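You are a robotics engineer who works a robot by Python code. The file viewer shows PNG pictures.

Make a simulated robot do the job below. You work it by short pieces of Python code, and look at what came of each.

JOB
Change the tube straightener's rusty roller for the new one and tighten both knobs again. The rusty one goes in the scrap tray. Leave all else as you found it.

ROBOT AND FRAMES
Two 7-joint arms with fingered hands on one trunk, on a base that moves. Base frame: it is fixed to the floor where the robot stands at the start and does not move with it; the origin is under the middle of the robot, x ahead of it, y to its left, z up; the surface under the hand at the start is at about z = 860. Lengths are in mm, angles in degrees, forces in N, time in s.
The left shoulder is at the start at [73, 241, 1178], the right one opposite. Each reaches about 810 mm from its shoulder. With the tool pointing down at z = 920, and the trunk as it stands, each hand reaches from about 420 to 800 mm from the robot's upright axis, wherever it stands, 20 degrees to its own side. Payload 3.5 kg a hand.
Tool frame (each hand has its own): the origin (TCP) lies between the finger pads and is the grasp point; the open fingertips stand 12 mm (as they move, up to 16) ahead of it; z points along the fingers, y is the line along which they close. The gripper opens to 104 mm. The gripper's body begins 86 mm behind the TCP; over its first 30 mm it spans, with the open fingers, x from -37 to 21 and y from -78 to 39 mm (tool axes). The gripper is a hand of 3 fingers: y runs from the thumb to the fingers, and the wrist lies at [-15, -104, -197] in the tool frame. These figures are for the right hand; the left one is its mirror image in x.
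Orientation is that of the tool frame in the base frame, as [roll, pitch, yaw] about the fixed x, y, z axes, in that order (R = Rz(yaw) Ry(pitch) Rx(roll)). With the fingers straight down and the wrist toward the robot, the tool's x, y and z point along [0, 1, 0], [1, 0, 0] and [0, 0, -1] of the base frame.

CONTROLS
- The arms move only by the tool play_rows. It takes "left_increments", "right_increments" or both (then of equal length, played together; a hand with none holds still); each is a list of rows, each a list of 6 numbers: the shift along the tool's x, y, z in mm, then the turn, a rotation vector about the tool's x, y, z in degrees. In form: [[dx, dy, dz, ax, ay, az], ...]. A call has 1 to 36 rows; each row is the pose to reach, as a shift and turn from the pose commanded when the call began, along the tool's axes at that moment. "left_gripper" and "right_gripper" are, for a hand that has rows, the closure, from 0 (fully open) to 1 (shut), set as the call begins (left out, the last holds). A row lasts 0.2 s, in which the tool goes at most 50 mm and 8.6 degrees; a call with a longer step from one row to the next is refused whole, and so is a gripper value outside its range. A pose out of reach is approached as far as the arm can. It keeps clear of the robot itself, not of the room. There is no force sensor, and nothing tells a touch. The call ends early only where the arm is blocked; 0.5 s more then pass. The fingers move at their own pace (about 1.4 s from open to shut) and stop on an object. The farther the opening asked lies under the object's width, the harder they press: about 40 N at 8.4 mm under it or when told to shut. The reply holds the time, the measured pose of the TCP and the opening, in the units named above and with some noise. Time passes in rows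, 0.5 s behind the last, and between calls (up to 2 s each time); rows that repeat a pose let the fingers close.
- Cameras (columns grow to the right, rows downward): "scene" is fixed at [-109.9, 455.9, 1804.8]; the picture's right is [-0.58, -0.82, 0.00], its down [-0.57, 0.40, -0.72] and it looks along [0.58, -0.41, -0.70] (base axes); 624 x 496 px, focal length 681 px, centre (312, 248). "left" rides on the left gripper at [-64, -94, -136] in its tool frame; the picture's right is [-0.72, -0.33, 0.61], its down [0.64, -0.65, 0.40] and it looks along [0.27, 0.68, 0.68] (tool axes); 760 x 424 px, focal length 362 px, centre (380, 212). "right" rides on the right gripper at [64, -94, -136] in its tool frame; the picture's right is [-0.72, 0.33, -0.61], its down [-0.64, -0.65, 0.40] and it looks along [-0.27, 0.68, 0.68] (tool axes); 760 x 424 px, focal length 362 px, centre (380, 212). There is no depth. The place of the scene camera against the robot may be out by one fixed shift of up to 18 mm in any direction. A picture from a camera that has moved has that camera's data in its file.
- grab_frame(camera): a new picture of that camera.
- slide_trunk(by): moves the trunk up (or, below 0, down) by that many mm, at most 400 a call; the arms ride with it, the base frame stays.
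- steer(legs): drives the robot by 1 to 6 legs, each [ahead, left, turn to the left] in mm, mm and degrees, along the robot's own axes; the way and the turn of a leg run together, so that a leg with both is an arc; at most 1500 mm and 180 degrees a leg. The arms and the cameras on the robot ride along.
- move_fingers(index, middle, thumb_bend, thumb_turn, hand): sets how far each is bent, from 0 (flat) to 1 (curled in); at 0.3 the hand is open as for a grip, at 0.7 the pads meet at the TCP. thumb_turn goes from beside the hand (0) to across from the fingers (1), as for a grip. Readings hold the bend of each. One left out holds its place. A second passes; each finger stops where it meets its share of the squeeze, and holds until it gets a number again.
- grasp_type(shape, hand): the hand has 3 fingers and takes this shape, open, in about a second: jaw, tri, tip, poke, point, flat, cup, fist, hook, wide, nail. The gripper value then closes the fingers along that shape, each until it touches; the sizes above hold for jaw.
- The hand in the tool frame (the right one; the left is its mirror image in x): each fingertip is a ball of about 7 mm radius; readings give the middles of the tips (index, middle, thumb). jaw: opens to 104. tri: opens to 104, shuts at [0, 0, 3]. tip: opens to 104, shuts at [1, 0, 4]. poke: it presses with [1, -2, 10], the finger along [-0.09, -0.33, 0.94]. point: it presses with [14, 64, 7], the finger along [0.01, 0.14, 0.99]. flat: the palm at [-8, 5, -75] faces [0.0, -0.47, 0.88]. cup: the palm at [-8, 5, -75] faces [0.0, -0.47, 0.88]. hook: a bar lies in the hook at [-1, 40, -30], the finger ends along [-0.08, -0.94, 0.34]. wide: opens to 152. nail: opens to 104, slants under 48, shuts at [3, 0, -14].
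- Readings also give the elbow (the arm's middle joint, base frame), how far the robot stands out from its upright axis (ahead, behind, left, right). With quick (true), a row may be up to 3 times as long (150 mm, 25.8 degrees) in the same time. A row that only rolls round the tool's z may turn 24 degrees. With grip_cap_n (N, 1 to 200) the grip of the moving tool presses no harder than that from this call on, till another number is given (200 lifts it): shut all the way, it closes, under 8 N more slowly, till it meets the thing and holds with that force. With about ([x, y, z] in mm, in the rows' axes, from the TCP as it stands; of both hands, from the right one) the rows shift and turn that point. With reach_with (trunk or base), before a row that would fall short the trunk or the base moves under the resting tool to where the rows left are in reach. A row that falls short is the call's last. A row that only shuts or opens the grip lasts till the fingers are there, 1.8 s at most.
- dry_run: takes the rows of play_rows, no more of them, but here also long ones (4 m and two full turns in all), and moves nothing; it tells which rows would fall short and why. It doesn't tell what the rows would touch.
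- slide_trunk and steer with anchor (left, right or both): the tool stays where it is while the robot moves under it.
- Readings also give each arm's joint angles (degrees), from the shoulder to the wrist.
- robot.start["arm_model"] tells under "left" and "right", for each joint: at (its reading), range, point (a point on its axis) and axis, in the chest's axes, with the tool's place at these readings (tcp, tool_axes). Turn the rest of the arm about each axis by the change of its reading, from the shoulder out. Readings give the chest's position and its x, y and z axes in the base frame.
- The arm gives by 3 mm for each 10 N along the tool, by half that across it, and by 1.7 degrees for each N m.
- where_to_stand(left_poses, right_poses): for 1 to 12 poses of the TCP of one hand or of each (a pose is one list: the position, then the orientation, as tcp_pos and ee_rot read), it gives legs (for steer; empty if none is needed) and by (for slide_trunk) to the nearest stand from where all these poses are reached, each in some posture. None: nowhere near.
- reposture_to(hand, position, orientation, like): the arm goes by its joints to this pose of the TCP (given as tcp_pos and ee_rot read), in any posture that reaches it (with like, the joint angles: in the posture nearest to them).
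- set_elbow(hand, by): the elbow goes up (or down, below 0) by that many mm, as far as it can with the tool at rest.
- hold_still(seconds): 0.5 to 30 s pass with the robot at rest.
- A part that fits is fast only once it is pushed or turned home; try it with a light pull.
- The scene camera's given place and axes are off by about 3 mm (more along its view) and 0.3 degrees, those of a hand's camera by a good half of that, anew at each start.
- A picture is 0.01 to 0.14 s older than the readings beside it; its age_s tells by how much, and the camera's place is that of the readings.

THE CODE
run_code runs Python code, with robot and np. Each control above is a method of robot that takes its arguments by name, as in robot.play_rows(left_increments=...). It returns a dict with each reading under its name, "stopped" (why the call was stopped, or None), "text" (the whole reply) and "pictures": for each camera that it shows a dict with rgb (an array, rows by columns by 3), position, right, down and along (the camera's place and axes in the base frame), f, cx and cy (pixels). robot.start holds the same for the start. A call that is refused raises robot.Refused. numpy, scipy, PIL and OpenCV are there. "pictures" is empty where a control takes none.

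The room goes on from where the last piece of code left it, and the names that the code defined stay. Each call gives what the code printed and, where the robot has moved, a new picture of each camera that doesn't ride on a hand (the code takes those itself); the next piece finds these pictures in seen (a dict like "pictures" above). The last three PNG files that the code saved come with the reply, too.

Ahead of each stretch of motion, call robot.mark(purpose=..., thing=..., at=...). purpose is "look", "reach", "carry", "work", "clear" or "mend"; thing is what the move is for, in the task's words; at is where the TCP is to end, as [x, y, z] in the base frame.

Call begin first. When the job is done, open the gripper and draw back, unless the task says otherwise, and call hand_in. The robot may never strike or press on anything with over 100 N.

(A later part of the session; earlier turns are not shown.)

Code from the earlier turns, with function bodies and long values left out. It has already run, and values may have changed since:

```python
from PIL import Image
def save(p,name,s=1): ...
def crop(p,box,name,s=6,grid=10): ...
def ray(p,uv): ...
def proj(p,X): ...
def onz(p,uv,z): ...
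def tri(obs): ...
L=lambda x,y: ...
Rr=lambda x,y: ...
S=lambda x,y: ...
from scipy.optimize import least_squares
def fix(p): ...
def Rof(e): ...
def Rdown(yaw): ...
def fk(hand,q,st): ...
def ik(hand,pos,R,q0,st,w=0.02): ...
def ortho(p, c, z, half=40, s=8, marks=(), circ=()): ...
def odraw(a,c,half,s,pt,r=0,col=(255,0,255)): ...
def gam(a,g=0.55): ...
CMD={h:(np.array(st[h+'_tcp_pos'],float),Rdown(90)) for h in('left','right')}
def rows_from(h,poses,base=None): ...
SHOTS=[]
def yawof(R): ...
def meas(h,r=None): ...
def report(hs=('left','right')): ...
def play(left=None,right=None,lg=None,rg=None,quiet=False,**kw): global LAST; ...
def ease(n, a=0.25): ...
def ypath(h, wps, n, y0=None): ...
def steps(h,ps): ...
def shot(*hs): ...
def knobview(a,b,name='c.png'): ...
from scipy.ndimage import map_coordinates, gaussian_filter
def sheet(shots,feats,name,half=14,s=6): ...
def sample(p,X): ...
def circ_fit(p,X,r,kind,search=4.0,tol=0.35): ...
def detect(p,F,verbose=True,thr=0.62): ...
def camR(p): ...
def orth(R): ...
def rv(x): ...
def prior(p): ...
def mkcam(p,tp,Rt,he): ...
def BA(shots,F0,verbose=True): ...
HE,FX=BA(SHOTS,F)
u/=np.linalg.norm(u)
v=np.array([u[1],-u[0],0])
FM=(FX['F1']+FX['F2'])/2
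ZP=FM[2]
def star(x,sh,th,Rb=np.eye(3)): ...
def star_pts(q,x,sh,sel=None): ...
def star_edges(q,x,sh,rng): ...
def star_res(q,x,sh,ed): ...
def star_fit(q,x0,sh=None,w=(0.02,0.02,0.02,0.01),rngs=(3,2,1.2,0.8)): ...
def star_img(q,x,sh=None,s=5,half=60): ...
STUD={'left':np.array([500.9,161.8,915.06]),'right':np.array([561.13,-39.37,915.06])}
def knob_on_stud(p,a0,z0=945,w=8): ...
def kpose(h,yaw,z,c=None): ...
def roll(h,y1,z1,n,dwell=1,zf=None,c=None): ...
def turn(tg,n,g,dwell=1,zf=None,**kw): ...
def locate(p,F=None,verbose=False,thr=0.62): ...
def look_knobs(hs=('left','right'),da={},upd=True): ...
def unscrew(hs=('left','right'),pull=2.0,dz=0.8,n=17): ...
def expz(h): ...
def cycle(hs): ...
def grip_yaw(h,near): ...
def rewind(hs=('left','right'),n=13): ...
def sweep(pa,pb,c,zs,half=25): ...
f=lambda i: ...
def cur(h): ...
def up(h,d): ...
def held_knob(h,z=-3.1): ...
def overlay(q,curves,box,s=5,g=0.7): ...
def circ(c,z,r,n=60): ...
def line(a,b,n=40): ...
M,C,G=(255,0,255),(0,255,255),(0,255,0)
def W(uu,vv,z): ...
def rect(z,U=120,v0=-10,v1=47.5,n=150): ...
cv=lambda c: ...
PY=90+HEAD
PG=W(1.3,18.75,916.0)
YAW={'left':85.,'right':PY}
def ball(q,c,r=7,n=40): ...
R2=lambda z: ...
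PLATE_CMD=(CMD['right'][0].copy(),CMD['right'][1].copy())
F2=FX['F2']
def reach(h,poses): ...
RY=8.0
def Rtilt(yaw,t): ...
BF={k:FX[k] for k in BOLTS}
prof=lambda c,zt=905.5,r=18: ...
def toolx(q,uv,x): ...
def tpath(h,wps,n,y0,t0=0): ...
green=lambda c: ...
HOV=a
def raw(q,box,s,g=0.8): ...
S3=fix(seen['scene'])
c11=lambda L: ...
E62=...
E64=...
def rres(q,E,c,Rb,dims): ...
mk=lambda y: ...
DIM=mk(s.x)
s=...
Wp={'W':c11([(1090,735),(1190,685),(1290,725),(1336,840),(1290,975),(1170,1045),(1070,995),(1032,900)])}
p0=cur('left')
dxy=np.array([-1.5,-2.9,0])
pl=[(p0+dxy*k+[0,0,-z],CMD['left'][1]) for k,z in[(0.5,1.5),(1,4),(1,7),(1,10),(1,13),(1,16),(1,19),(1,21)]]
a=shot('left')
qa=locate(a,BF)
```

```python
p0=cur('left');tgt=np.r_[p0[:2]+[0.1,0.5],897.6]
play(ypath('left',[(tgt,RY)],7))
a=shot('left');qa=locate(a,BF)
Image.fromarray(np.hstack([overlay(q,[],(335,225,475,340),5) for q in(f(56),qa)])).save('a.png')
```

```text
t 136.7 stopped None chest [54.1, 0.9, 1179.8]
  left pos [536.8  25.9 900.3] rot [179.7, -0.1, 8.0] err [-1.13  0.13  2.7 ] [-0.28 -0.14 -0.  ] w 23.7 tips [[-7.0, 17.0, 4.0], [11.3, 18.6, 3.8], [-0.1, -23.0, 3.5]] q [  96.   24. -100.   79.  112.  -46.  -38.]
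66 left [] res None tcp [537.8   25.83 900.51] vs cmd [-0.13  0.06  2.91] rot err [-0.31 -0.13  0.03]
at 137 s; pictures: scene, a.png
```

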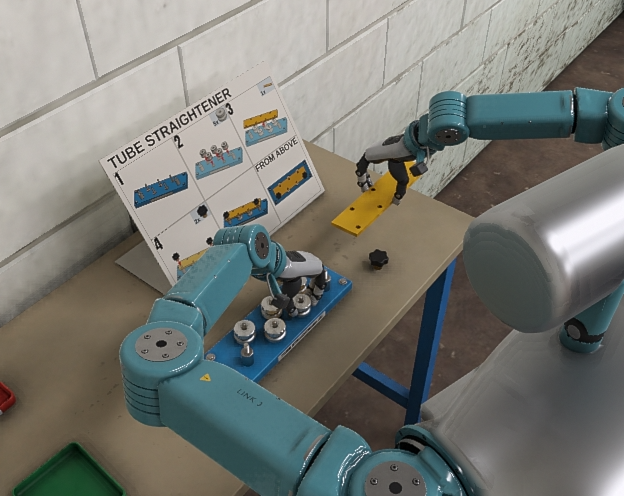

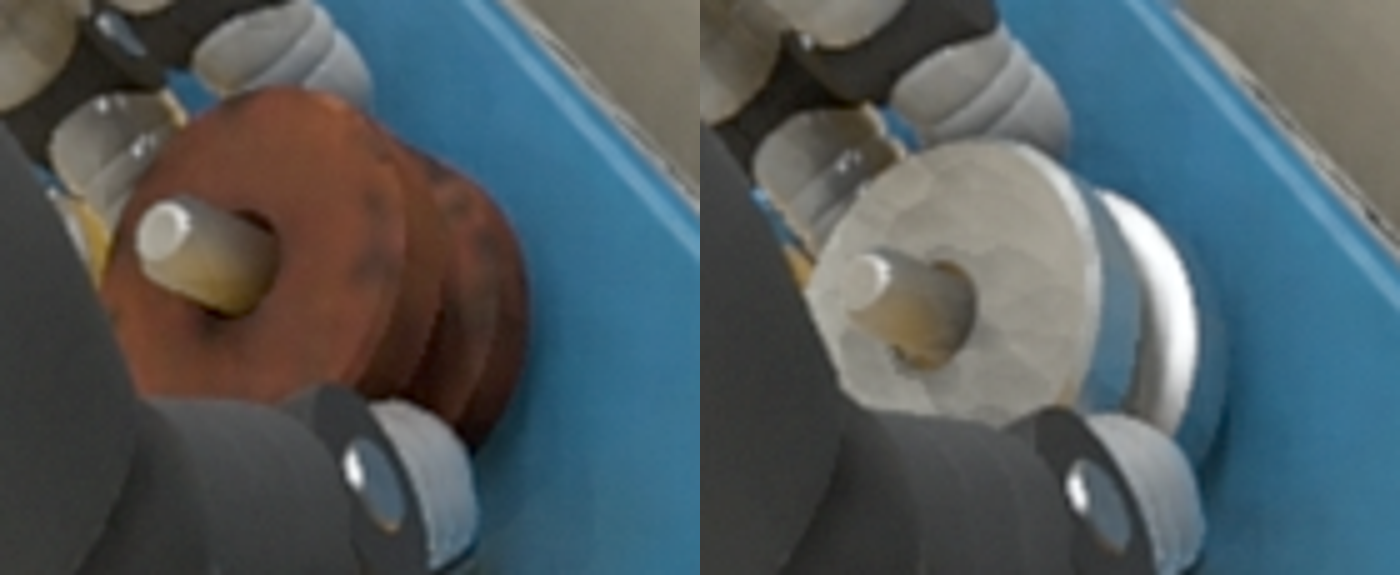

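```python
Image.fromarray(np.vstack([np.hstack([raw(SHOTS[55],(350,255,400,305),14),raw(SHOTS[56],(350,255,400,305),14)]),np.hstack([raw(SHOTS[66],(350,265,400,315),14),raw(SHOTS[66],(315,370,365,420),14)])])).save('a.png')
S4=fix(seen['scene']);Image.fromarray(overlay(S4,prof(FX['F1'])[:1]+prof(FX['F2'])[:1]+prof(FX['B1'])[:1],(228,280,328,350),13)).save('c.png')
```

```text
at 137 s; pictures: a.png, c.png
```

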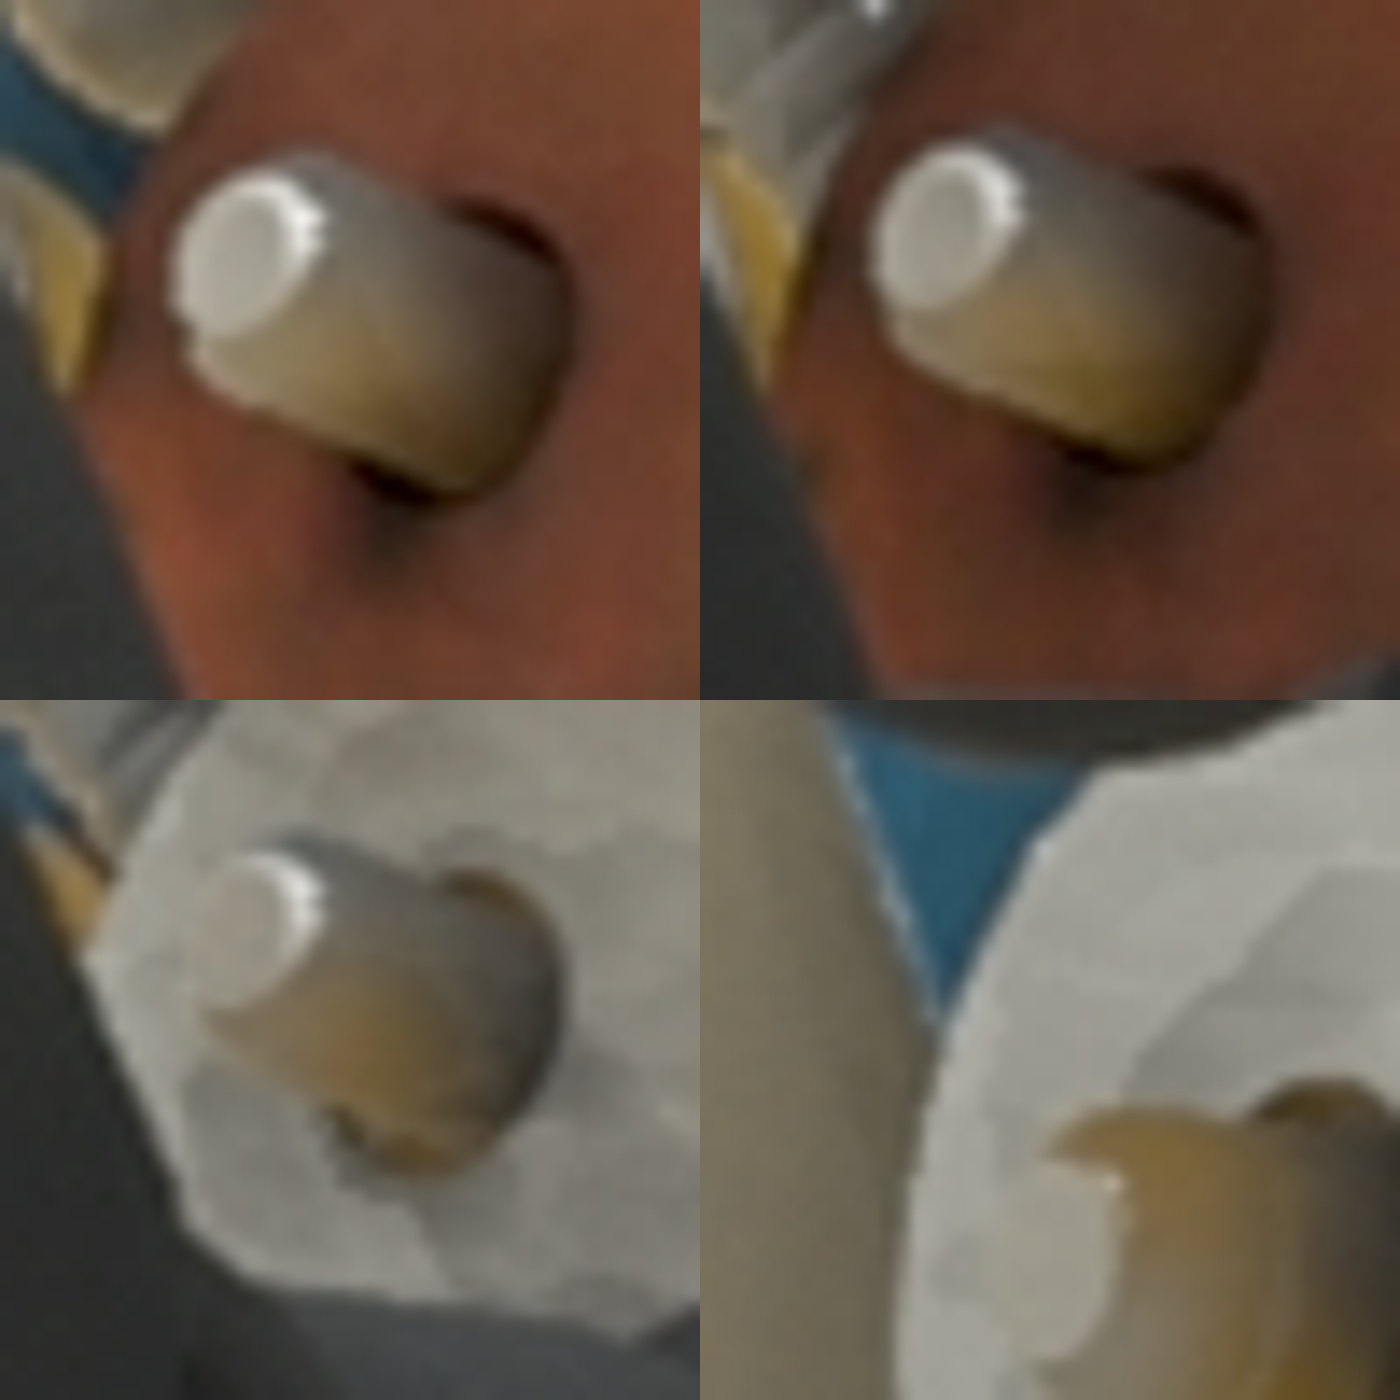

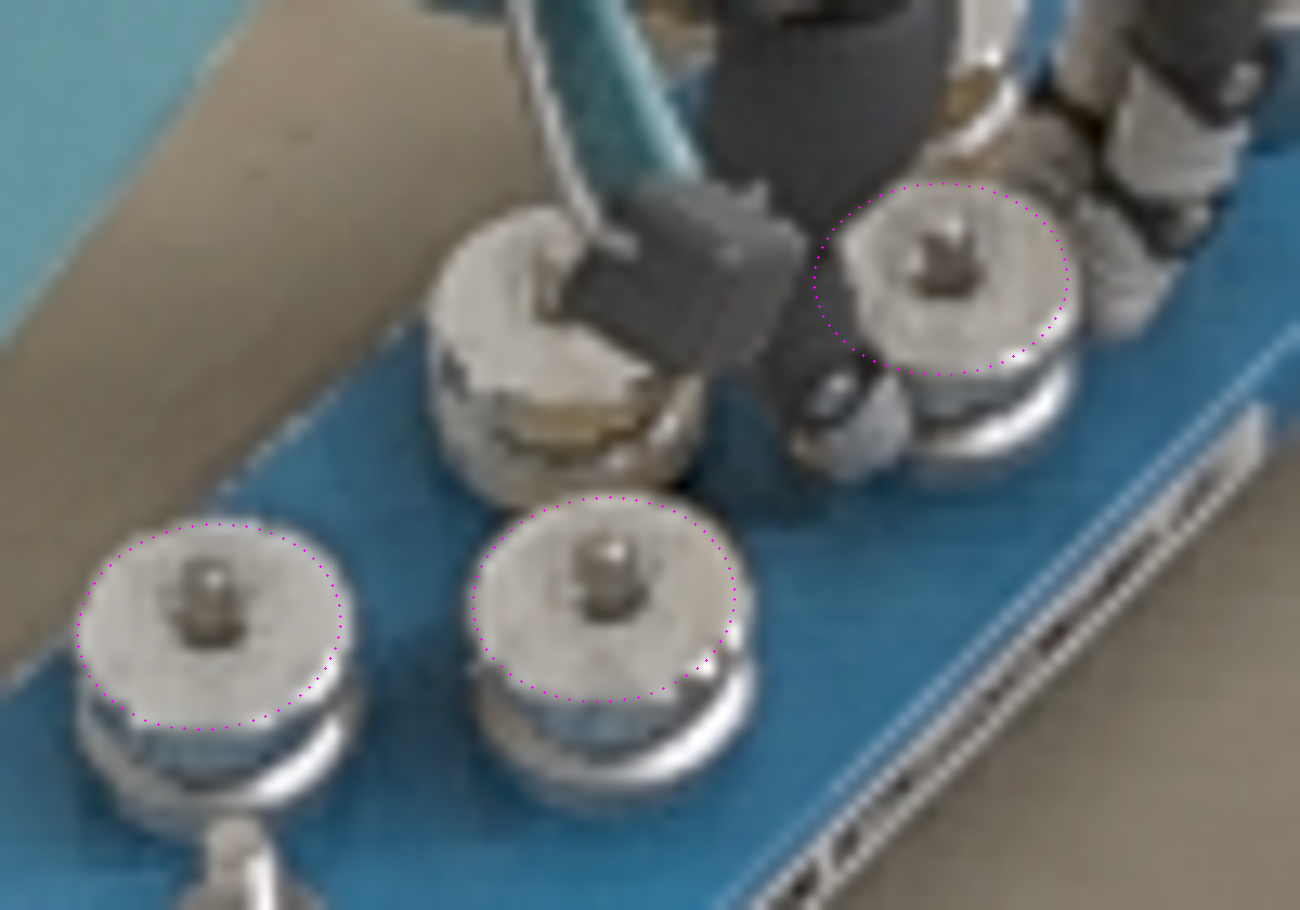

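```python
wl=[(up('left',55),RY,0.2),(np.r_[530,90,992],28,0.45),(np.r_[497,268,995],85,0.9),(np.r_[497,268.01,995],85,1)]
PH=PLATE_CMD[0]+[0,0,27]
wr=[(cur('right')+[0,0,1e-3],PY,0.25),(W(-60,18,975),PY,0.72),(PH+[0,0,12],PY,0.9),(PH,PY,1)]
pl=ypath('left',wl,24);pr=ypath('right',wr,24)
print(steps('left',pl),steps('right',pr))
for (p,_),(q,_) in zip(pl,pr):print(np.round([(p-FM)@u,p[2],(q-FM)@u+122,q[2]]))
d=robot.dry_run(left_increments=rows_from('left',pl),right_increments=rows_from('right',pr));print(d['text'])
gap=min((p-FM)@u-((q-FM)@u+122) for (p,_),(q,_) in zip(pl,pr));print(gap)
if d['text'].startswith('every row') and gap>75:
    robot.mark(purpose='clear',thing='new roller',at=list(map(float,wl[0][0])))
    play(lg=0.52,quiet=True)
    robot.mark(purpose='carry',thing='top plate (back onto the pins)',at=list(map(float,PG)))
    play(pl,pr);YAW['left']=85.
    a,b=shot('left','right');qa=locate(a,BF);qb=locate(b,BF);save(a,'a.png',2);save(b,'b.png',2)
```

```text
(np.float64(27.93826890491134), np.float64(8.802436265758596)) (np.float64(33.17580612137746), np.float64(0.0))
[ -36.  901. -163.  985.]
[ -36.  907. -163.  985.]
[ -36.  916. -163.  985.]
[ -36.  927. -163.  985.]
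[ -36.  939. -163.  985.]
[ -36.  951. -163.  985.]
[ -33.  962. -163.  985.]
[ -22.  972. -159.  985.]
[  -7.  982. -145.  985.]
[  11.  989. -123.  984.]
[ 28. 992. -95. 983.]
[ 47. 993. -63. 982.]
[ 70. 993. -30. 981.]
[ 97. 994.   3. 979.]
[125. 994.  32. 977.]
[152. 994.  57. 975.]
[175. 995.  79. 972.]
[194. 995. 102. 966.]
[205. 995. 119. 959.]
[208. 995. 123. 954.]
[208. 995. 123. 949.]
[208. 995. 123. 946.]
[208. 995. 123. 944.]
[208. 995. 123. 943.]
every row is in reach
left fingertips at the last pose, as now bent (base frame): [[514.0, 260.0, 991.0], [517.0, 277.0, 991.0], [474.0, 270.0, 992.0]]
right fingertips at the last pose, as now bent (base frame): [[578.0, 83.0, 939.0], [583.0, 67.0, 939.0], [518.0, 58.0, 940.0]]
84.47502333467175
Traceback (most recent call last):
  File "code54", line 14, in <module>
    play(pl,pr);YAW['left']=85.
    ~~~~^^^^^^^
  File "code8", line 25, in play
    r=robot.play_rows(**a)
Refused: row 15 steps farther than a row can; nothing moved
at 138 s; pictures: scene
```

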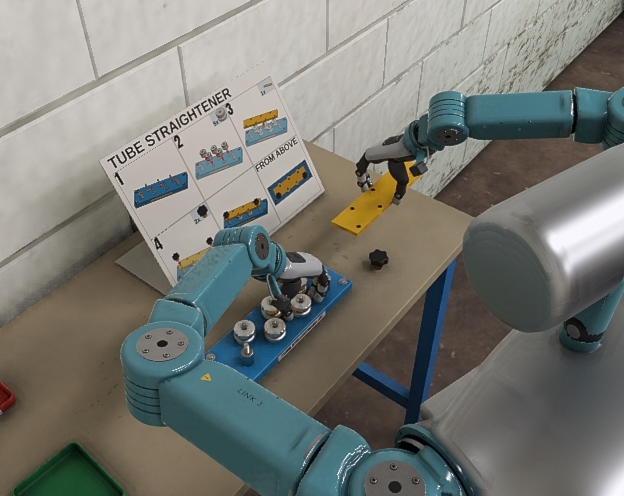

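```python
pl=ypath('left',wl,26);pr=ypath('right',wr,26)
print(steps('left',pl),steps('right',pr))
robot.mark(purpose='carry',thing='top plate (back onto the pins)',at=list(map(float,PG)))
play(pl,pr);YAW['left']=85.
a,b=shot('left','right');qa=locate(a,BF);qb=locate(b,BF);save(a,'a.png',2);save(b,'b.png',2)
```

```text
(np.float64(25.780488294629127), np.float64(8.120884074384849)) (np.float64(30.617986508324414), np.float64(0.0))
t 143.8 stopped None chest [55.7, -0.3, 1177.1]
  left pos [497.9 267.  994.9] rot [-179.9, 0.2, 84.8] err [ 0.9  -1.01 -0.1 ] [-0.19  0.12 -0.2 ] w 49.1 tips [[-6.1, 32.1, 3.5], [11.0, 32.1, 5.2], [-0.7, -33.0, 2.9]] q [ 127.   65. -120.  124.   66.  -59.   62.]
  right pos [548.   68.4 942.4] rot [-179.9, 0.1, 106.8] err [-0.5   0.51 -0.2 ] [-0.12  0.07  0.12] w 45.2 tips [[6.3, 31.7, 3.3], [-11.6, 33.0, 4.8], [0.2, -31.8, 2.9]] q [ 107.    4. -107.   86.   62.  -61.   77.]
67 left ['LF', 'LB'] res 0.7 tcp [497.6  267.55 994.45] vs cmd [ 0.6  -0.46 -0.55] rot err [-0.21  0.08 -0.23]
68 right ['LF'] res 0.2 tcp [548.71  68.23 942.52] vs cmd [ 0.21  0.34 -0.08] rot err [-0.12  0.11  0.14]
at 144 s; pictures: scene, a.png, b.png
```

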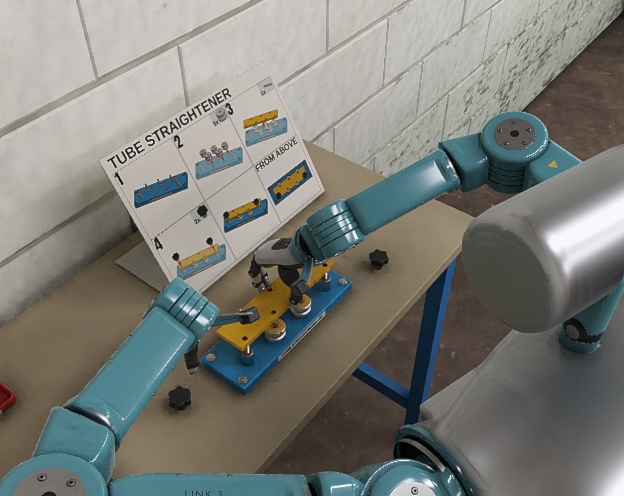

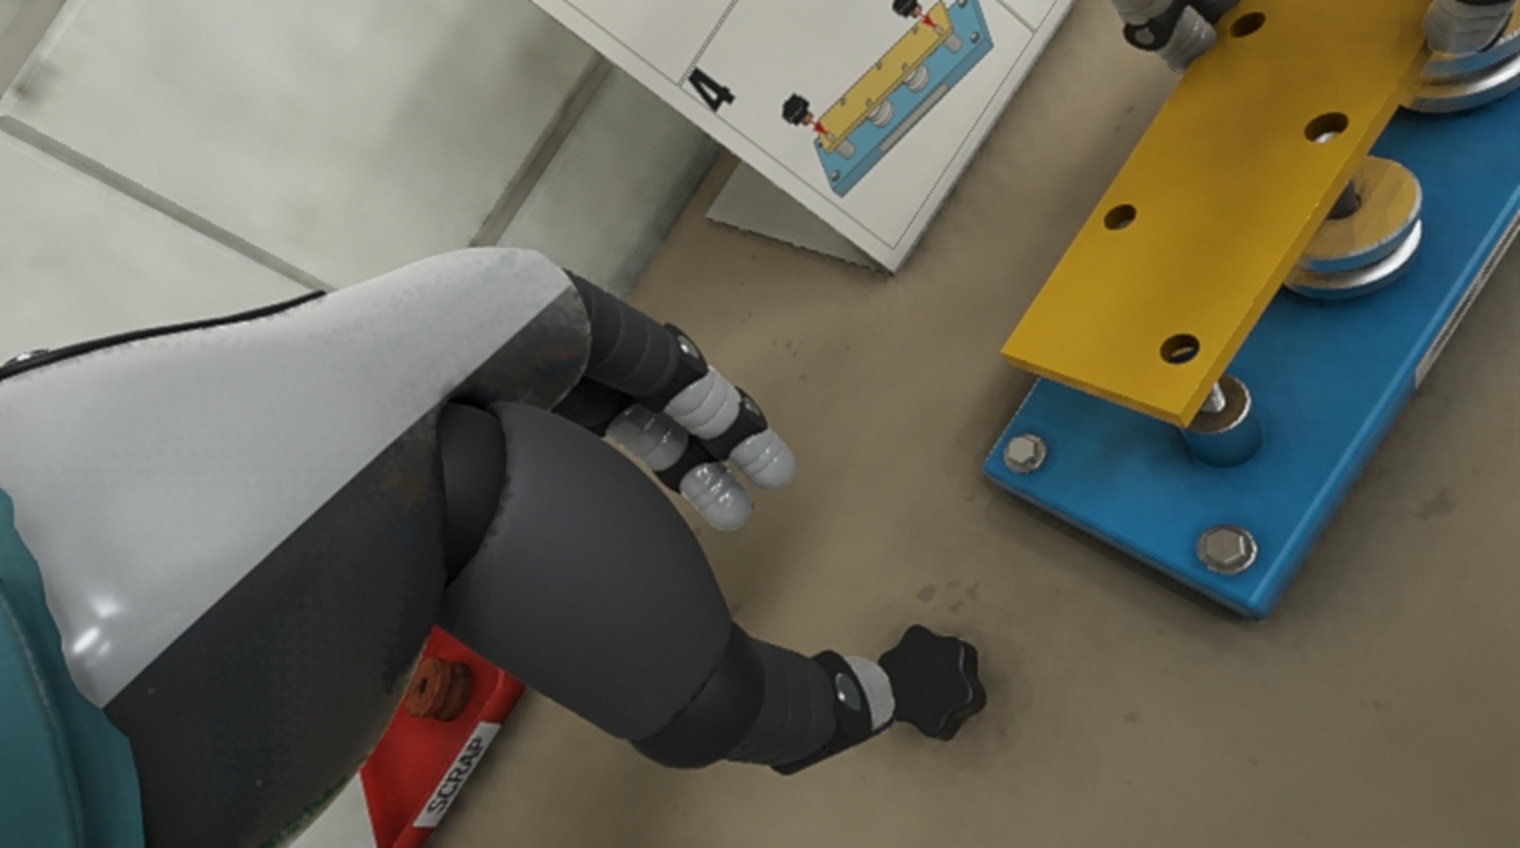

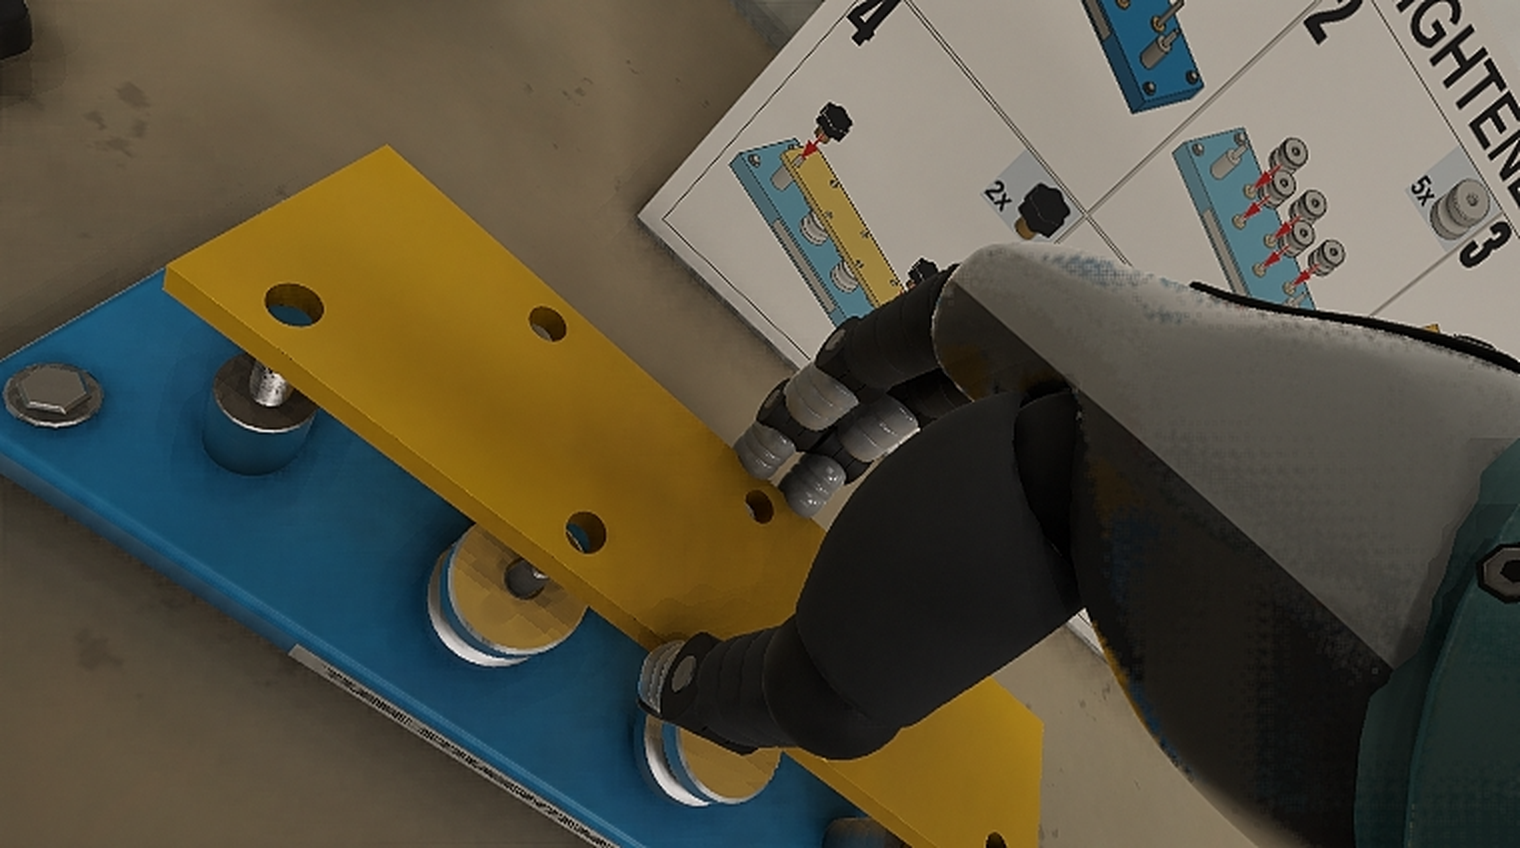

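```python
PC=W(0,18.75,ZP);RB=np.array([v,u,[0,0,1]]).T   # plate frame: x=v, y=u
PHL={'SL':(-18.75,105),'SR':(-18.75,-105),'F1':(-18.75,35),'F2':(-18.75,-35),'B1':(18.75,70),'B2':(18.75,0),'B3':(18.75,-70)}
def plate_model(dims=(27.75,122,8,4.6)):
    hw,hl,th,r=dims;X=[];N=[];kind=[]
    for k,c in PHL.items():
        for t in np.linspace(0,2*np.pi,24,endpoint=False):
            n=np.array([np.cos(t),np.sin(t),0]);X.append(np.r_[c,0]+r*n);N.append(n);kind.append(0)
    for sg in(1,-1):
        for y in np.linspace(-hl+3,hl-3,60):X.append([sg*hw,y,0]);N.append([-sg,0,0]);kind.append(1)
        for x in np.linspace(-hw+3,hw-3,20):X.append([x,sg*hl,0]);N.append([0,-sg,0]);kind.append(1)
    return np.array(X,float),np.array(N,float),np.array(kind)
def plate_pts(q,x,dims):
    X,N,kind=plate_model(dims);R=rv(x[3:6])@RB;c=PC+x[:3]
    cam=R.T@(q['position']-c);near=(kind==1)&(((cam-X)*N).sum(1)<0);X[near,2]=-dims[2]
    return c+X@R.T,N@R.T,kind,R[:,2]
def plate_edges(q,x,dims,rng):
    X,N,kind,nz=plate_pts(q,x,dims);dd=np.arange(-rng,rng+.01,0.05)
    c=sample(q,X[:,None]+N[:,None]*dd[None,:,None])
    V=np.where(kind[:,None]==0,c[...,0],(c[...,0]-c[...,2]))
    G=np.nan_to_num(np.gradient(gaussian_filter(V,(0,3)),axis=1));i=G.argmax(1)
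    ci=sample(q,X+N*(rng+0.8));yel=(ci[:,0]-ci[:,2])/(ci.sum(1)+1)>0.36
    ok=yel&(G.max(1)>0.9)&(i>0)&(i<len(dd)-1)&((X-q['position'])@q['along']>30)
    E=proj(q,X+N*dd[i][:,None]);t=proj(q,X+np.cross(nz,N)*0.1)-proj(q,X);n2=np.stack([t[:,1],-t[:,0]],-1);n2/=np.linalg.norm(n2,axis=1)[:,None]
    return E,n2,ok
def plate_fit(qs,x0,dims=(27.75,122,8,4.6),w=0.02):
    x=np.array(x0,float)
    for rng in(2.5,1.5,0.9):
        eds=[plate_edges(q,x,dims,rng) for q in qs]
        fn=lambda y:np.concatenate([((proj(q,plate_pts(q,y,dims)[0])-E)*n2).sum(1)[ok] for q,(E,n2,ok) in zip(qs,eds)]+[w*(y-x0)])
        s=least_squares(fn,x,loss='cauchy',f_scale=0.4 if rng<2 else 1.5);x=s.x
    R=rv(x[3:6])@RB;c=PC+x[:3]
    off={k:(c+R@np.r_[PHL[k],-8])-(PC+RB@np.r_[PHL[k],-8]) for k in('SL','SR','B2')}
    print([q['id'] for q in qs],'x',x,'n',[int(e[2].sum()) for e in eds],'med res %.2f'%np.median(np.abs(s.fun)),off)
    return x
for ids,z in[((48,),0),((47,),0),((46,),0),((46,48),0)]:plate_fit([f(i) for i in ids],[0,0,z,0,0,0])
for ids in[(68,),(67,),(67,68)]:x=plate_fit([f(i) for i in ids],[0,0,26.3,0,0,0])
Image.fromarray(overlay(qb,[(plate_pts(qb,x,(27.75,122,8,4.6))[0],M),(circ(STUD['left'],907,10),G),(circ(STUD['right'],907,10),G),(circ(FX['F1'],905.5,17),G),(circ(FX['F2'],905.5,17),G),(circ(FX['LF'],881.5,8),G)],(0,50,540,424),3)).save('a.png')
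Image.fromarray(overlay(qa,[(plate_pts(qa,x,(27.75,122,8,4.6))[0],M),(circ(STUD['left'],907,10),G),(circ(FX['F1'],905.5,17),G),(circ(FX['F2'],905.5,17),G),(circ(FX['LF'],881.5,8),G)],(470,0,760,320),4)).save('b.png')
```

```text
[48] x [-0.01 -0.07  0.04 -0.26  0.71  0.01] n [207] med res 0.13 {'SL': array([-0.12, -0.11,  0.21]), 'SR': array([-0.1 , -0.1 ,  0.37]), 'B2': array([-0.11, -0.11, -0.21])}
[47] x [ 0.14 -0.08 -0.21 -0.2   0.64  0.03] n [211] med res 0.13 {'SL': array([ 0.  , -0.13, -0.02]), 'SR': array([ 0.1 , -0.1 ,  0.02]), 'B2': array([ 0.04, -0.1 , -0.43])}
[46] x [-0.41  0.29  0.66  0.03  1.23  0.12] n [187] med res 0.17 {'SL': array([-0.78,  0.19,  1.75]), 'SR': array([-0.36,  0.32,  0.34]), 'B2': array([-0.6 ,  0.33,  0.27])}
[46, 48] x [-0.03 -0.08  0.08 -0.26  0.78  0.01] n [189, 207] med res 0.15 {'SL': array([-0.15, -0.13,  0.3 ]), 'SR': array([-0.12, -0.12,  0.4 ]), 'B2': array([-0.14, -0.12, -0.19])}
[68] x [-0.19  0.94 25.26  0.09  1.21 -0.13] n [213] med res 0.14 {'SL': array([-0.13,  1.07, 26.42]), 'SR': array([-0.61,  0.93, 24.85]), 'B2': array([-0.35,  0.91, 24.89])}
[67] x [-0.17  0.98 25.59  0.22  1.46 -0.08] n [168] med res 0.17 {'SL': array([-0.21,  1.08, 27.19]), 'SR': array([-0.53,  1.  , 24.87]), 'B2': array([-0.37,  0.99, 25.16])}
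[67, 68] x [-0.15  0.88 25.33  0.13  1.3  -0.11] n [167, 214] med res 0.21 {'SL': array([-0.13,  0.99, 26.63]), 'SR': array([-0.55,  0.87, 24.82]), 'B2': array([-0.33,  0.86, 24.94])}
at 144 s; pictures: a.png, b.png
```

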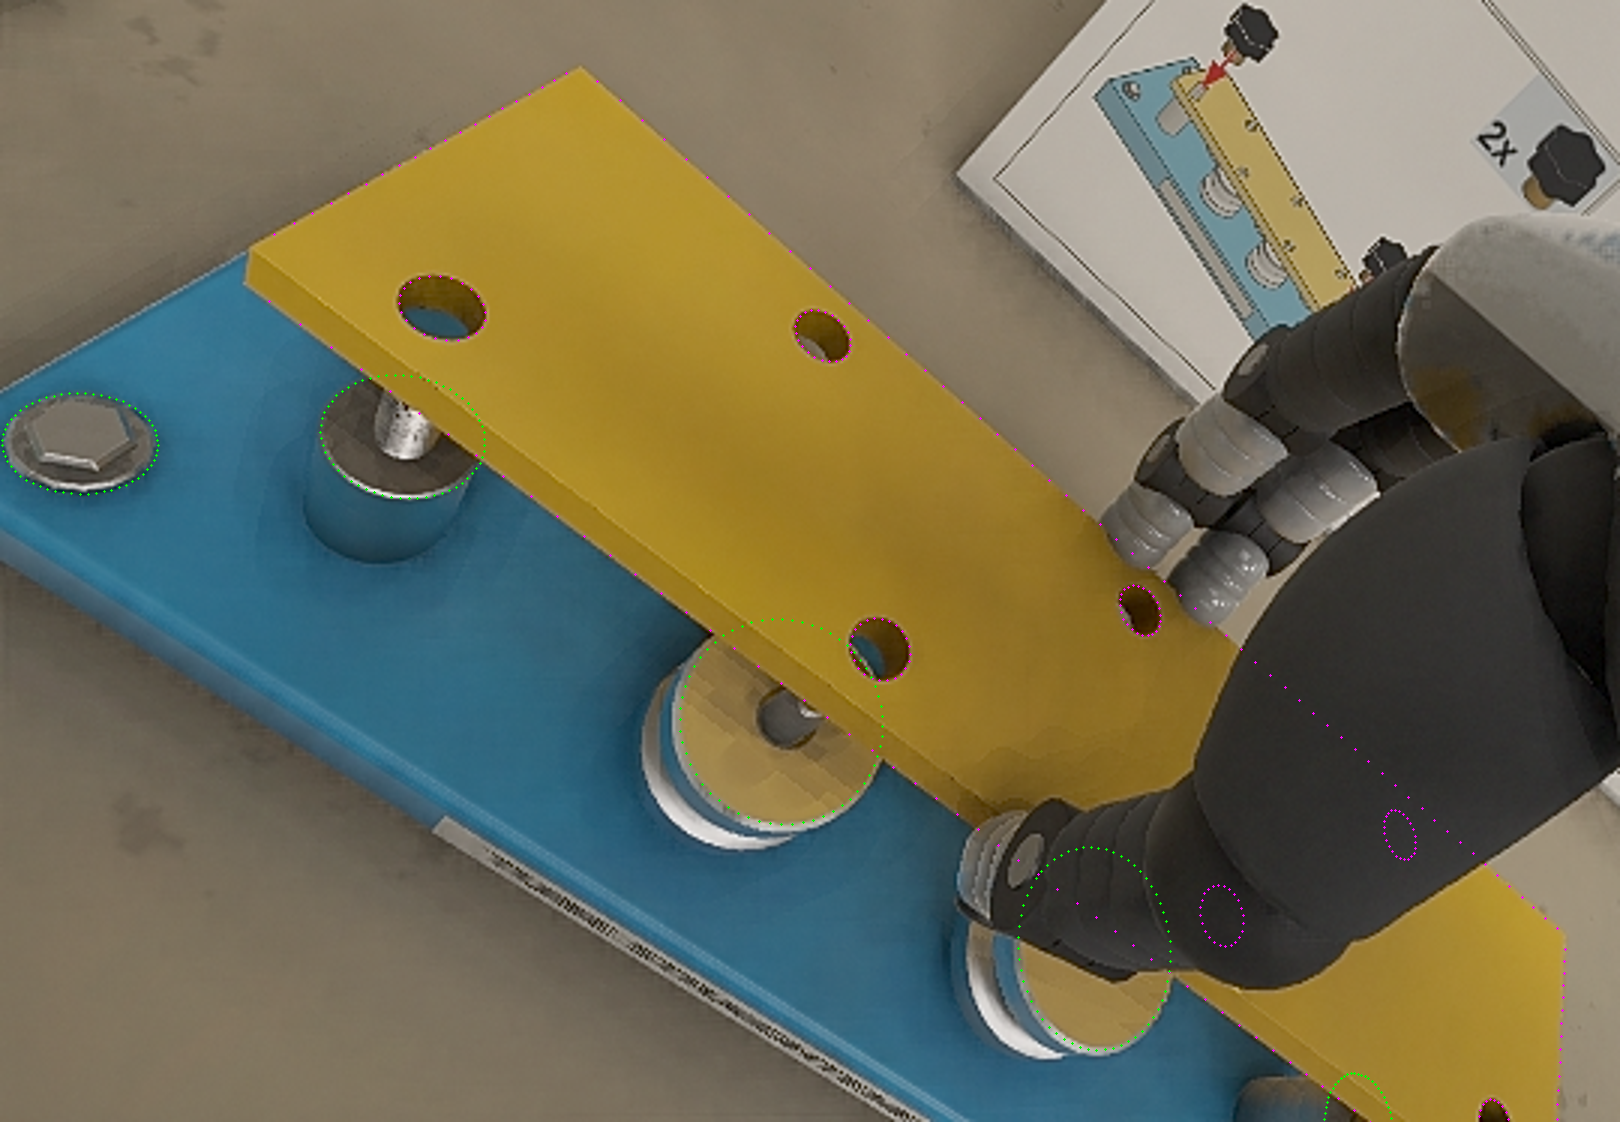

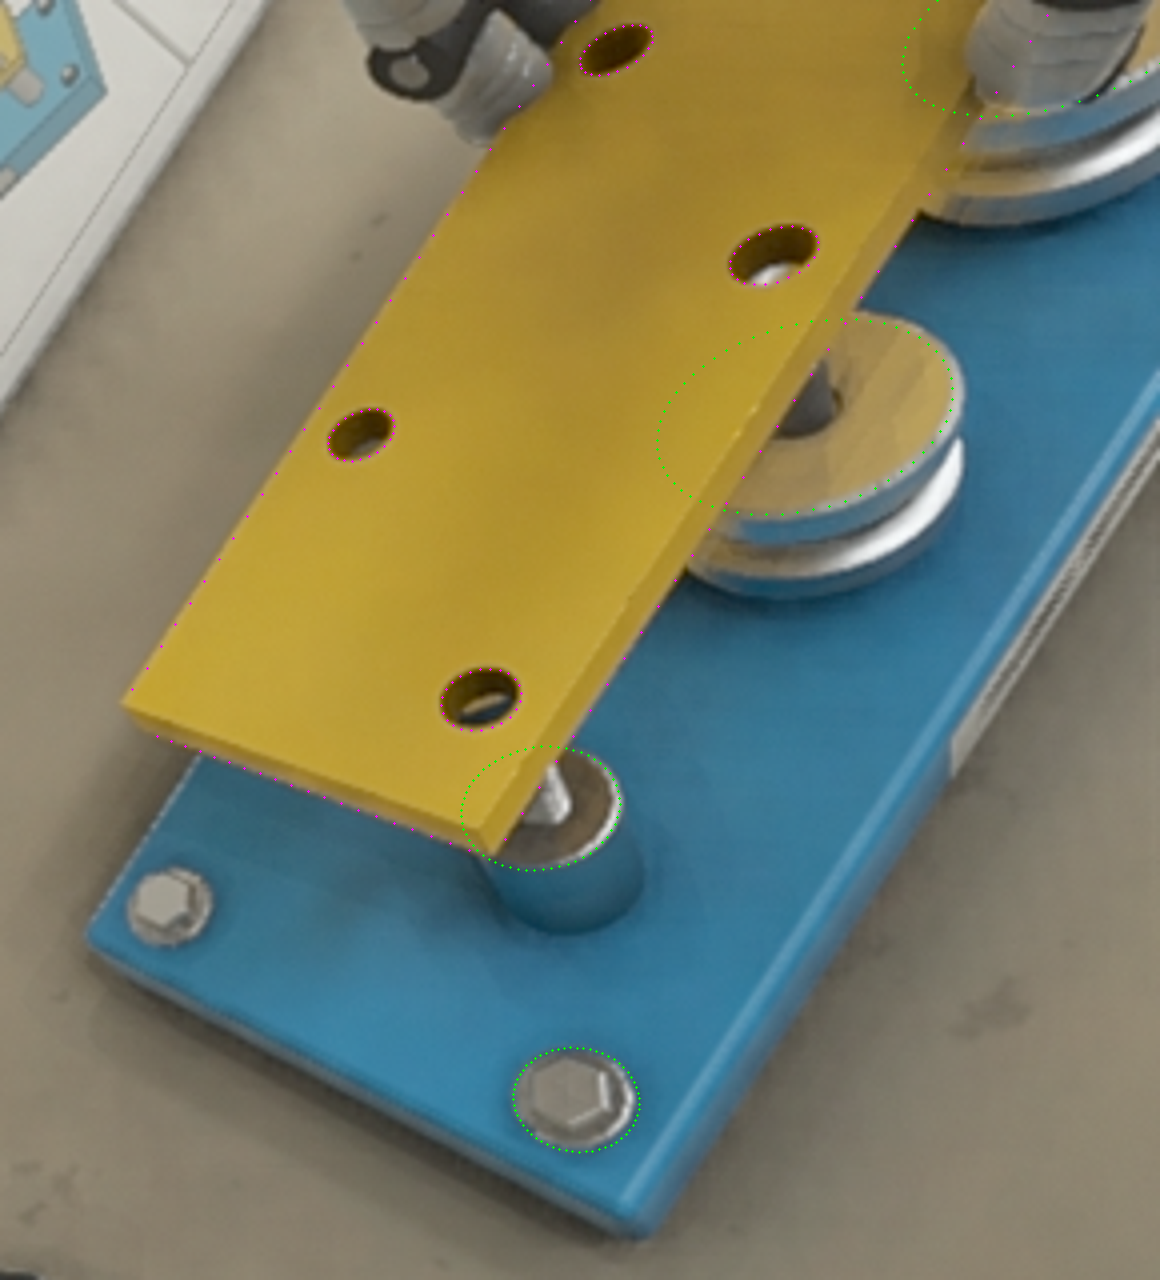

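```python
p0,R0=CMD['right'];dr=-0.5*v-0.7*u+np.array([0,0,0.11]);dp=np.array([0.2,-0.95,0])
pr=[(p0+dp*k+[0,0,-z],rv(dr*k)@R0) for k,z in[(0.6,1),(1,2.5),(1,4.5),(1,6.5),(1,8.5),(1,10.5),(1,12)]]
play(right=pr)
a,b=shot('left','right');qa=locate(a,BF);qb=locate(b,BF)
x=plate_fit([qa,qb],[0,0,13.3,0,0.5,0])
Image.fromarray(np.hstack([raw(qb,(0,50,330,330),2),raw(qa,(470,0,760,280),2)])).save('a.png')
```

```text
t 145.5 stopped None chest [55.6, -0.3, 1177.1]
  right pos [548.4  67.  930. ] rot [179.3, 0.3, 106.8] err [-0.3   0.06 -0.6 ] [0.19 0.06 0.01] w 44.6 tips [[6.3, 31.7, 3.3], [-11.6, 33.0, 4.8], [0.2, -31.8, 2.9]] q [ 106.    4. -108.   87.   60.  -61.   79.]
69 left ['LF', 'LB'] res 0.8 tcp [497.51 267.57 994.52] vs cmd [ 0.51 -0.44 -0.48] rot err [-0.21  0.09 -0.24]
70 right ['LF'] res 0.3 tcp [549.08  66.81 930.31] vs cmd [ 0.38 -0.12 -0.29] rot err [ 0.17 -0.   -0.07]
[69, 70] x [ 0.41 -0.75 13.09 -0.31  0.3   0.21] n [172, 217] med res 0.23 {'SL': array([ 0.03, -0.97, 12.82]), 'SR': array([ 0.75, -0.75, 13.61]), 'B2': array([ 0.35, -0.73, 12.97])}
at 146 s; pictures: scene, a.png
```

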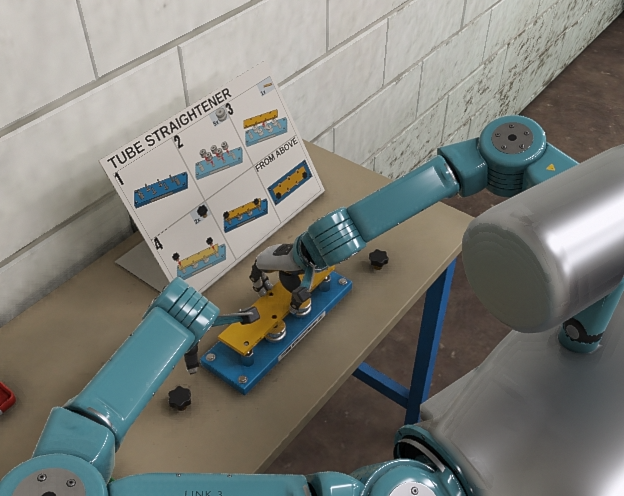

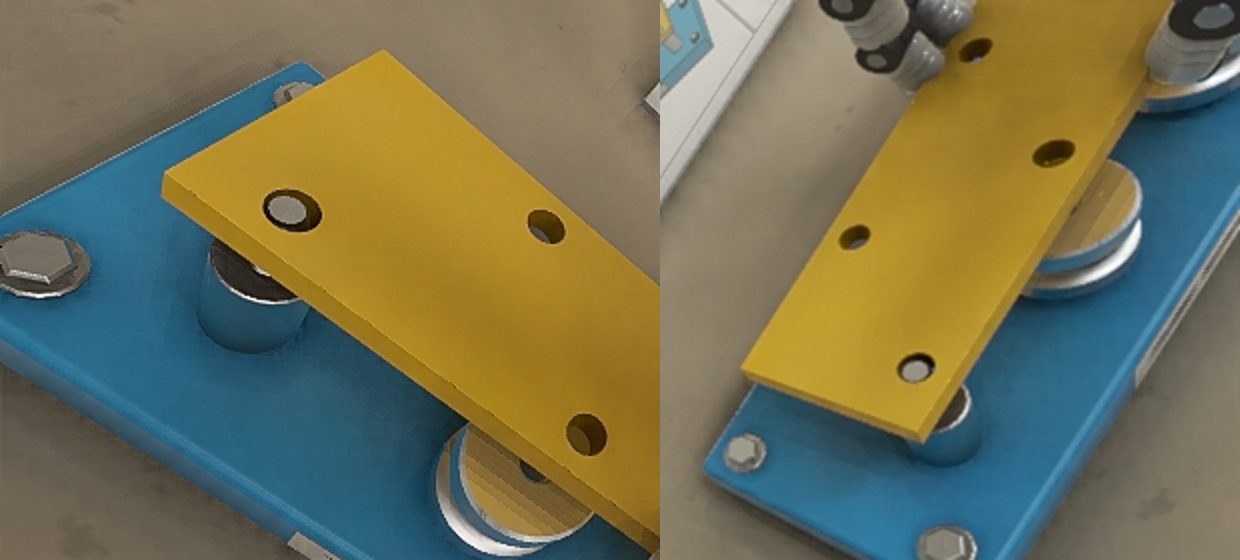

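```python
p0,R0=CMD['right'];dp=np.array([-0.25,0.55,0])
pr=[(p0+dp*min(1,z/3)+[0,0,-z],R0) for z in(1.5,3.5,5.5,8,10.5,12.7,14.2)]
play(right=pr)
a,b=shot('left','right');qa=locate(a,BF);qb=locate(b,BF)
x=plate_fit([qa,qb],[0,0,0,0,0.5,0])
Image.fromarray(np.hstack([raw(qb,(0,50,540,424),2),raw(qa,(470,0,760,374),2)])).save('a.png')
```

```text
t 147.1 stopped None chest [55.4, -0.3, 1177.1]
  right pos [549.   67.2 917.8] rot [179.3, 0.4, 106.7] err [ 0.55 -0.29  1.4 ] [ 0.1   0.03 -0.09] w 44.6 tips [[6.3, 31.7, 3.3], [-11.6, 33.0, 4.8], [-0.9, -32.0, 2.8]] q [ 104.    4. -109.   86.   58.  -60.   80.]
71 left ['LF', 'LB'] res 0.8 tcp [497.33 267.53 994.64] vs cmd [ 0.33 -0.48 -0.36] rot err [-0.2   0.03 -0.24]
72 right ['LF'] res 0.1 tcp [549.2   67.27 917.88] vs cmd [ 0.74 -0.22  1.48] rot err [ 0.08 -0.02 -0.04]
[71, 72] x [ 0.44 -0.44  0.66 -0.35  0.02  0.35] n [156, 207] med res 0.15 {'SL': array([-0.14, -0.78,  0.11]), 'SR': array([ 1.07, -0.41,  1.3 ]), 'B2': array([ 0.4 , -0.38,  0.62])}
at 147 s; pictures: scene, a.png
```

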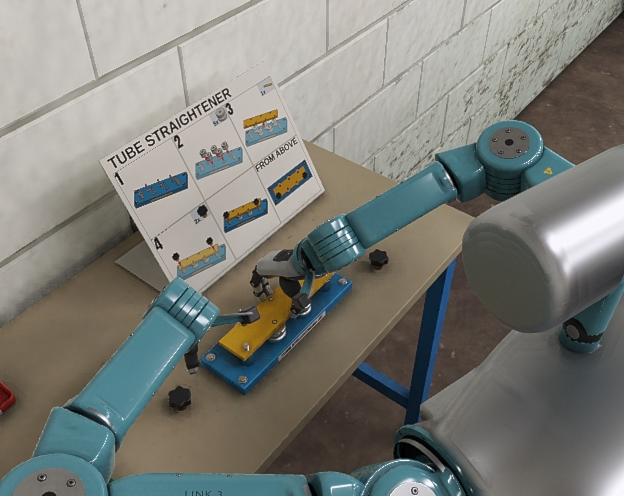

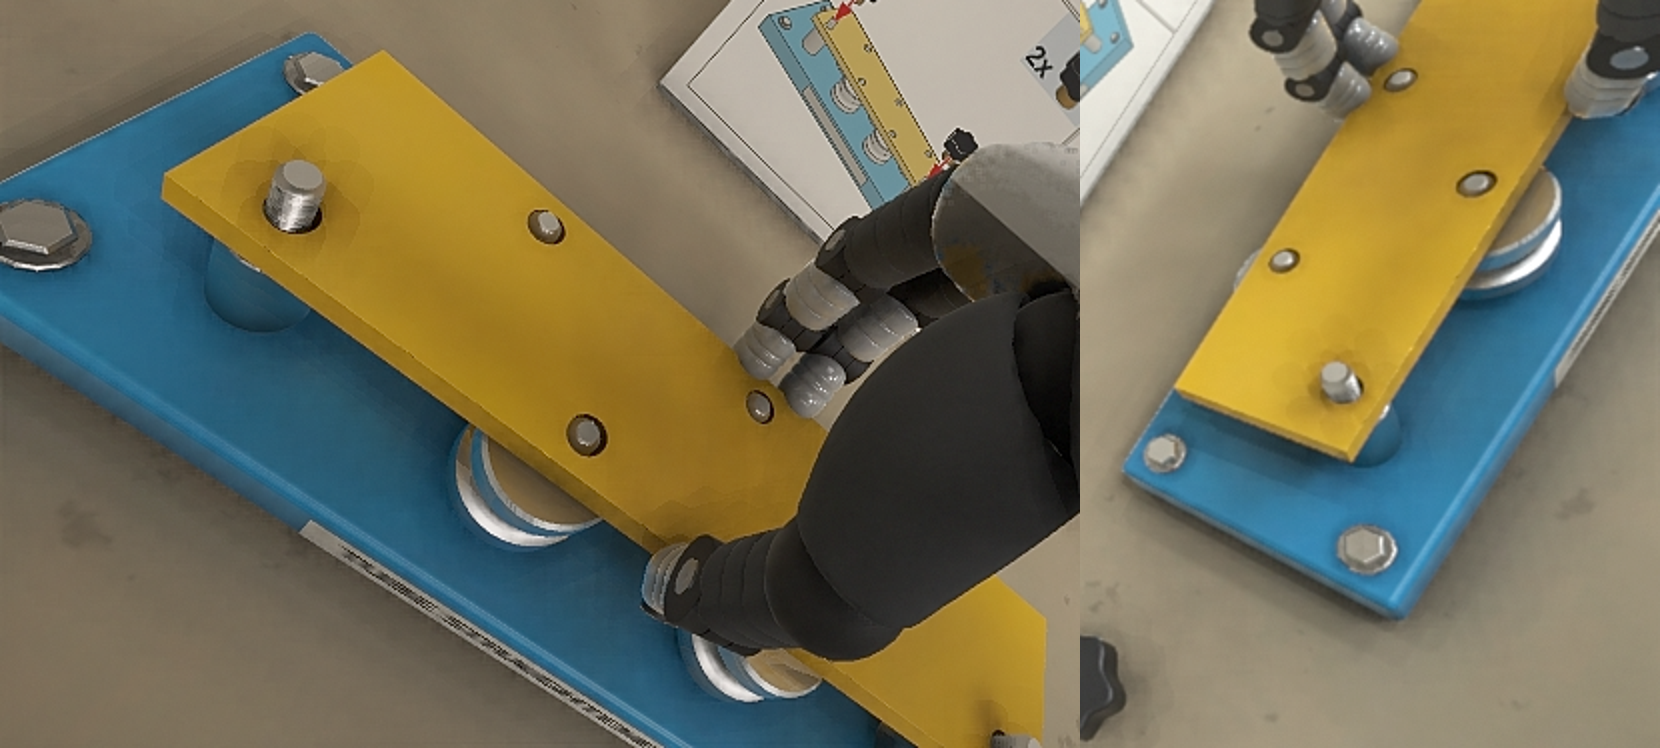

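```python
def knob_free(q,c,z=889.9,a0=0,wz=5):
    best=None
    for da in range(0,60,10):
        x,n,ed=star_fit(q,np.r_[c[:2],z,a0+da],w=(0.02,0.02,wz,0.01),rngs=(4,3,2,1.2,0.8))
        if best is None or n>best[1]:best=(x,n)
    print(q['id'],'knob',best[0],best[1]);return best[0]
xl=knob_free(f(46),[501.5,288]);xl=knob_free(qa,[501.5,288]);xr=knob_free(f(53),[562.5,-165.4]);xr=knob_free(f(54),[562.5,-165.4])
KP={'left':xl,'right':xr};KA={'left':xl[3],'right':xr[3]}
GY={'left':grip_yaw('left',100),'right':grip_yaw('right',150)};print(GY)
INT={'left':np.array([-2.8,0.4]),'right':np.array([2.8,0.0])}
FREE={'left':np.array([0.2,-0.3,-0.4]),'right':np.array([0.1,0.1,0.1])}
hl=kpose('left',GY['left'],922,xl)[0];hr=kpose('right',GY['right'],922,xr)[0]
wl=[(cur('left')+[0,0,1e-3],85,0.2),(np.r_[hl[:2],950],GY['left'],0.75),(hl,GY['left'],1)]
wr=[(up('right',38),PY,0.22),(np.r_[556,-50,975],(PY+GY['right'])/2,0.52),(np.r_[hr[:2]+[0,6],950],GY['right'],0.83),(hr,GY['right'],1)]
pl=ypath('left',wl,17);pr=ypath('right',wr,17);print(steps('left',pl),steps('right',pr))
robot.mark(purpose='clear',thing='top plate',at=list(map(float,wr[0][0])))
play(rg=0.30,quiet=True)
a,b=shot('left','right');qa=locate(a,BF);qb=locate(b,BF);x=plate_fit([qa,qb],[0,0,0,0,0.5,0]);x=plate_fit([qb],[0,0,0,0,0.5,0])
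```

```text
46 knob [501.4  287.22 889.87  34.18] 111
71 knob [501.24 286.79 889.88  34.3 ] 100
53 knob [ 561.51 -165.51  889.89   32.77] 72
54 knob [ 560.77 -165.98  890.83   33.93] 110
{'left': np.float64(99.30453945074885), 'right': np.float64(148.92663932377224)}
(np.float64(8.814518349831278), np.float64(2.8029493415746183)) (np.float64(37.79197523896759), np.float64(6.753792204781206))
73 left ['LF', 'LB'] res 0.8 tcp [497.31 267.54 994.57] vs cmd [ 0.31 -0.47 -0.43] rot err [-0.21  0.04 -0.24]
74 right ['LF'] res 0.3 tcp [549.    67.36 915.46] vs cmd [ 0.54 -0.13 -0.94] rot err [ 0.19  0.09 -0.07]
[73, 74] x [-0.05 -0.64 -0.87 -0.15  1.01  0.32] n [153, 204] med res 0.28 {'SL': array([-0.71, -0.92, -0.26]), 'SR': array([ 0.4 , -0.59, -0.81]), 'B2': array([-0.22, -0.56, -1.2 ])}
[74] x [-0.09 -0.53 -0.98 -0.22  0.95  0.26] n [204] med res 0.15 {'SL': array([-0.65, -0.78, -0.53]), 'SR': array([ 0.26, -0.51, -0.78]), 'B2': array([-0.25, -0.48, -1.29])}
at 149 s; pictures: scene
```

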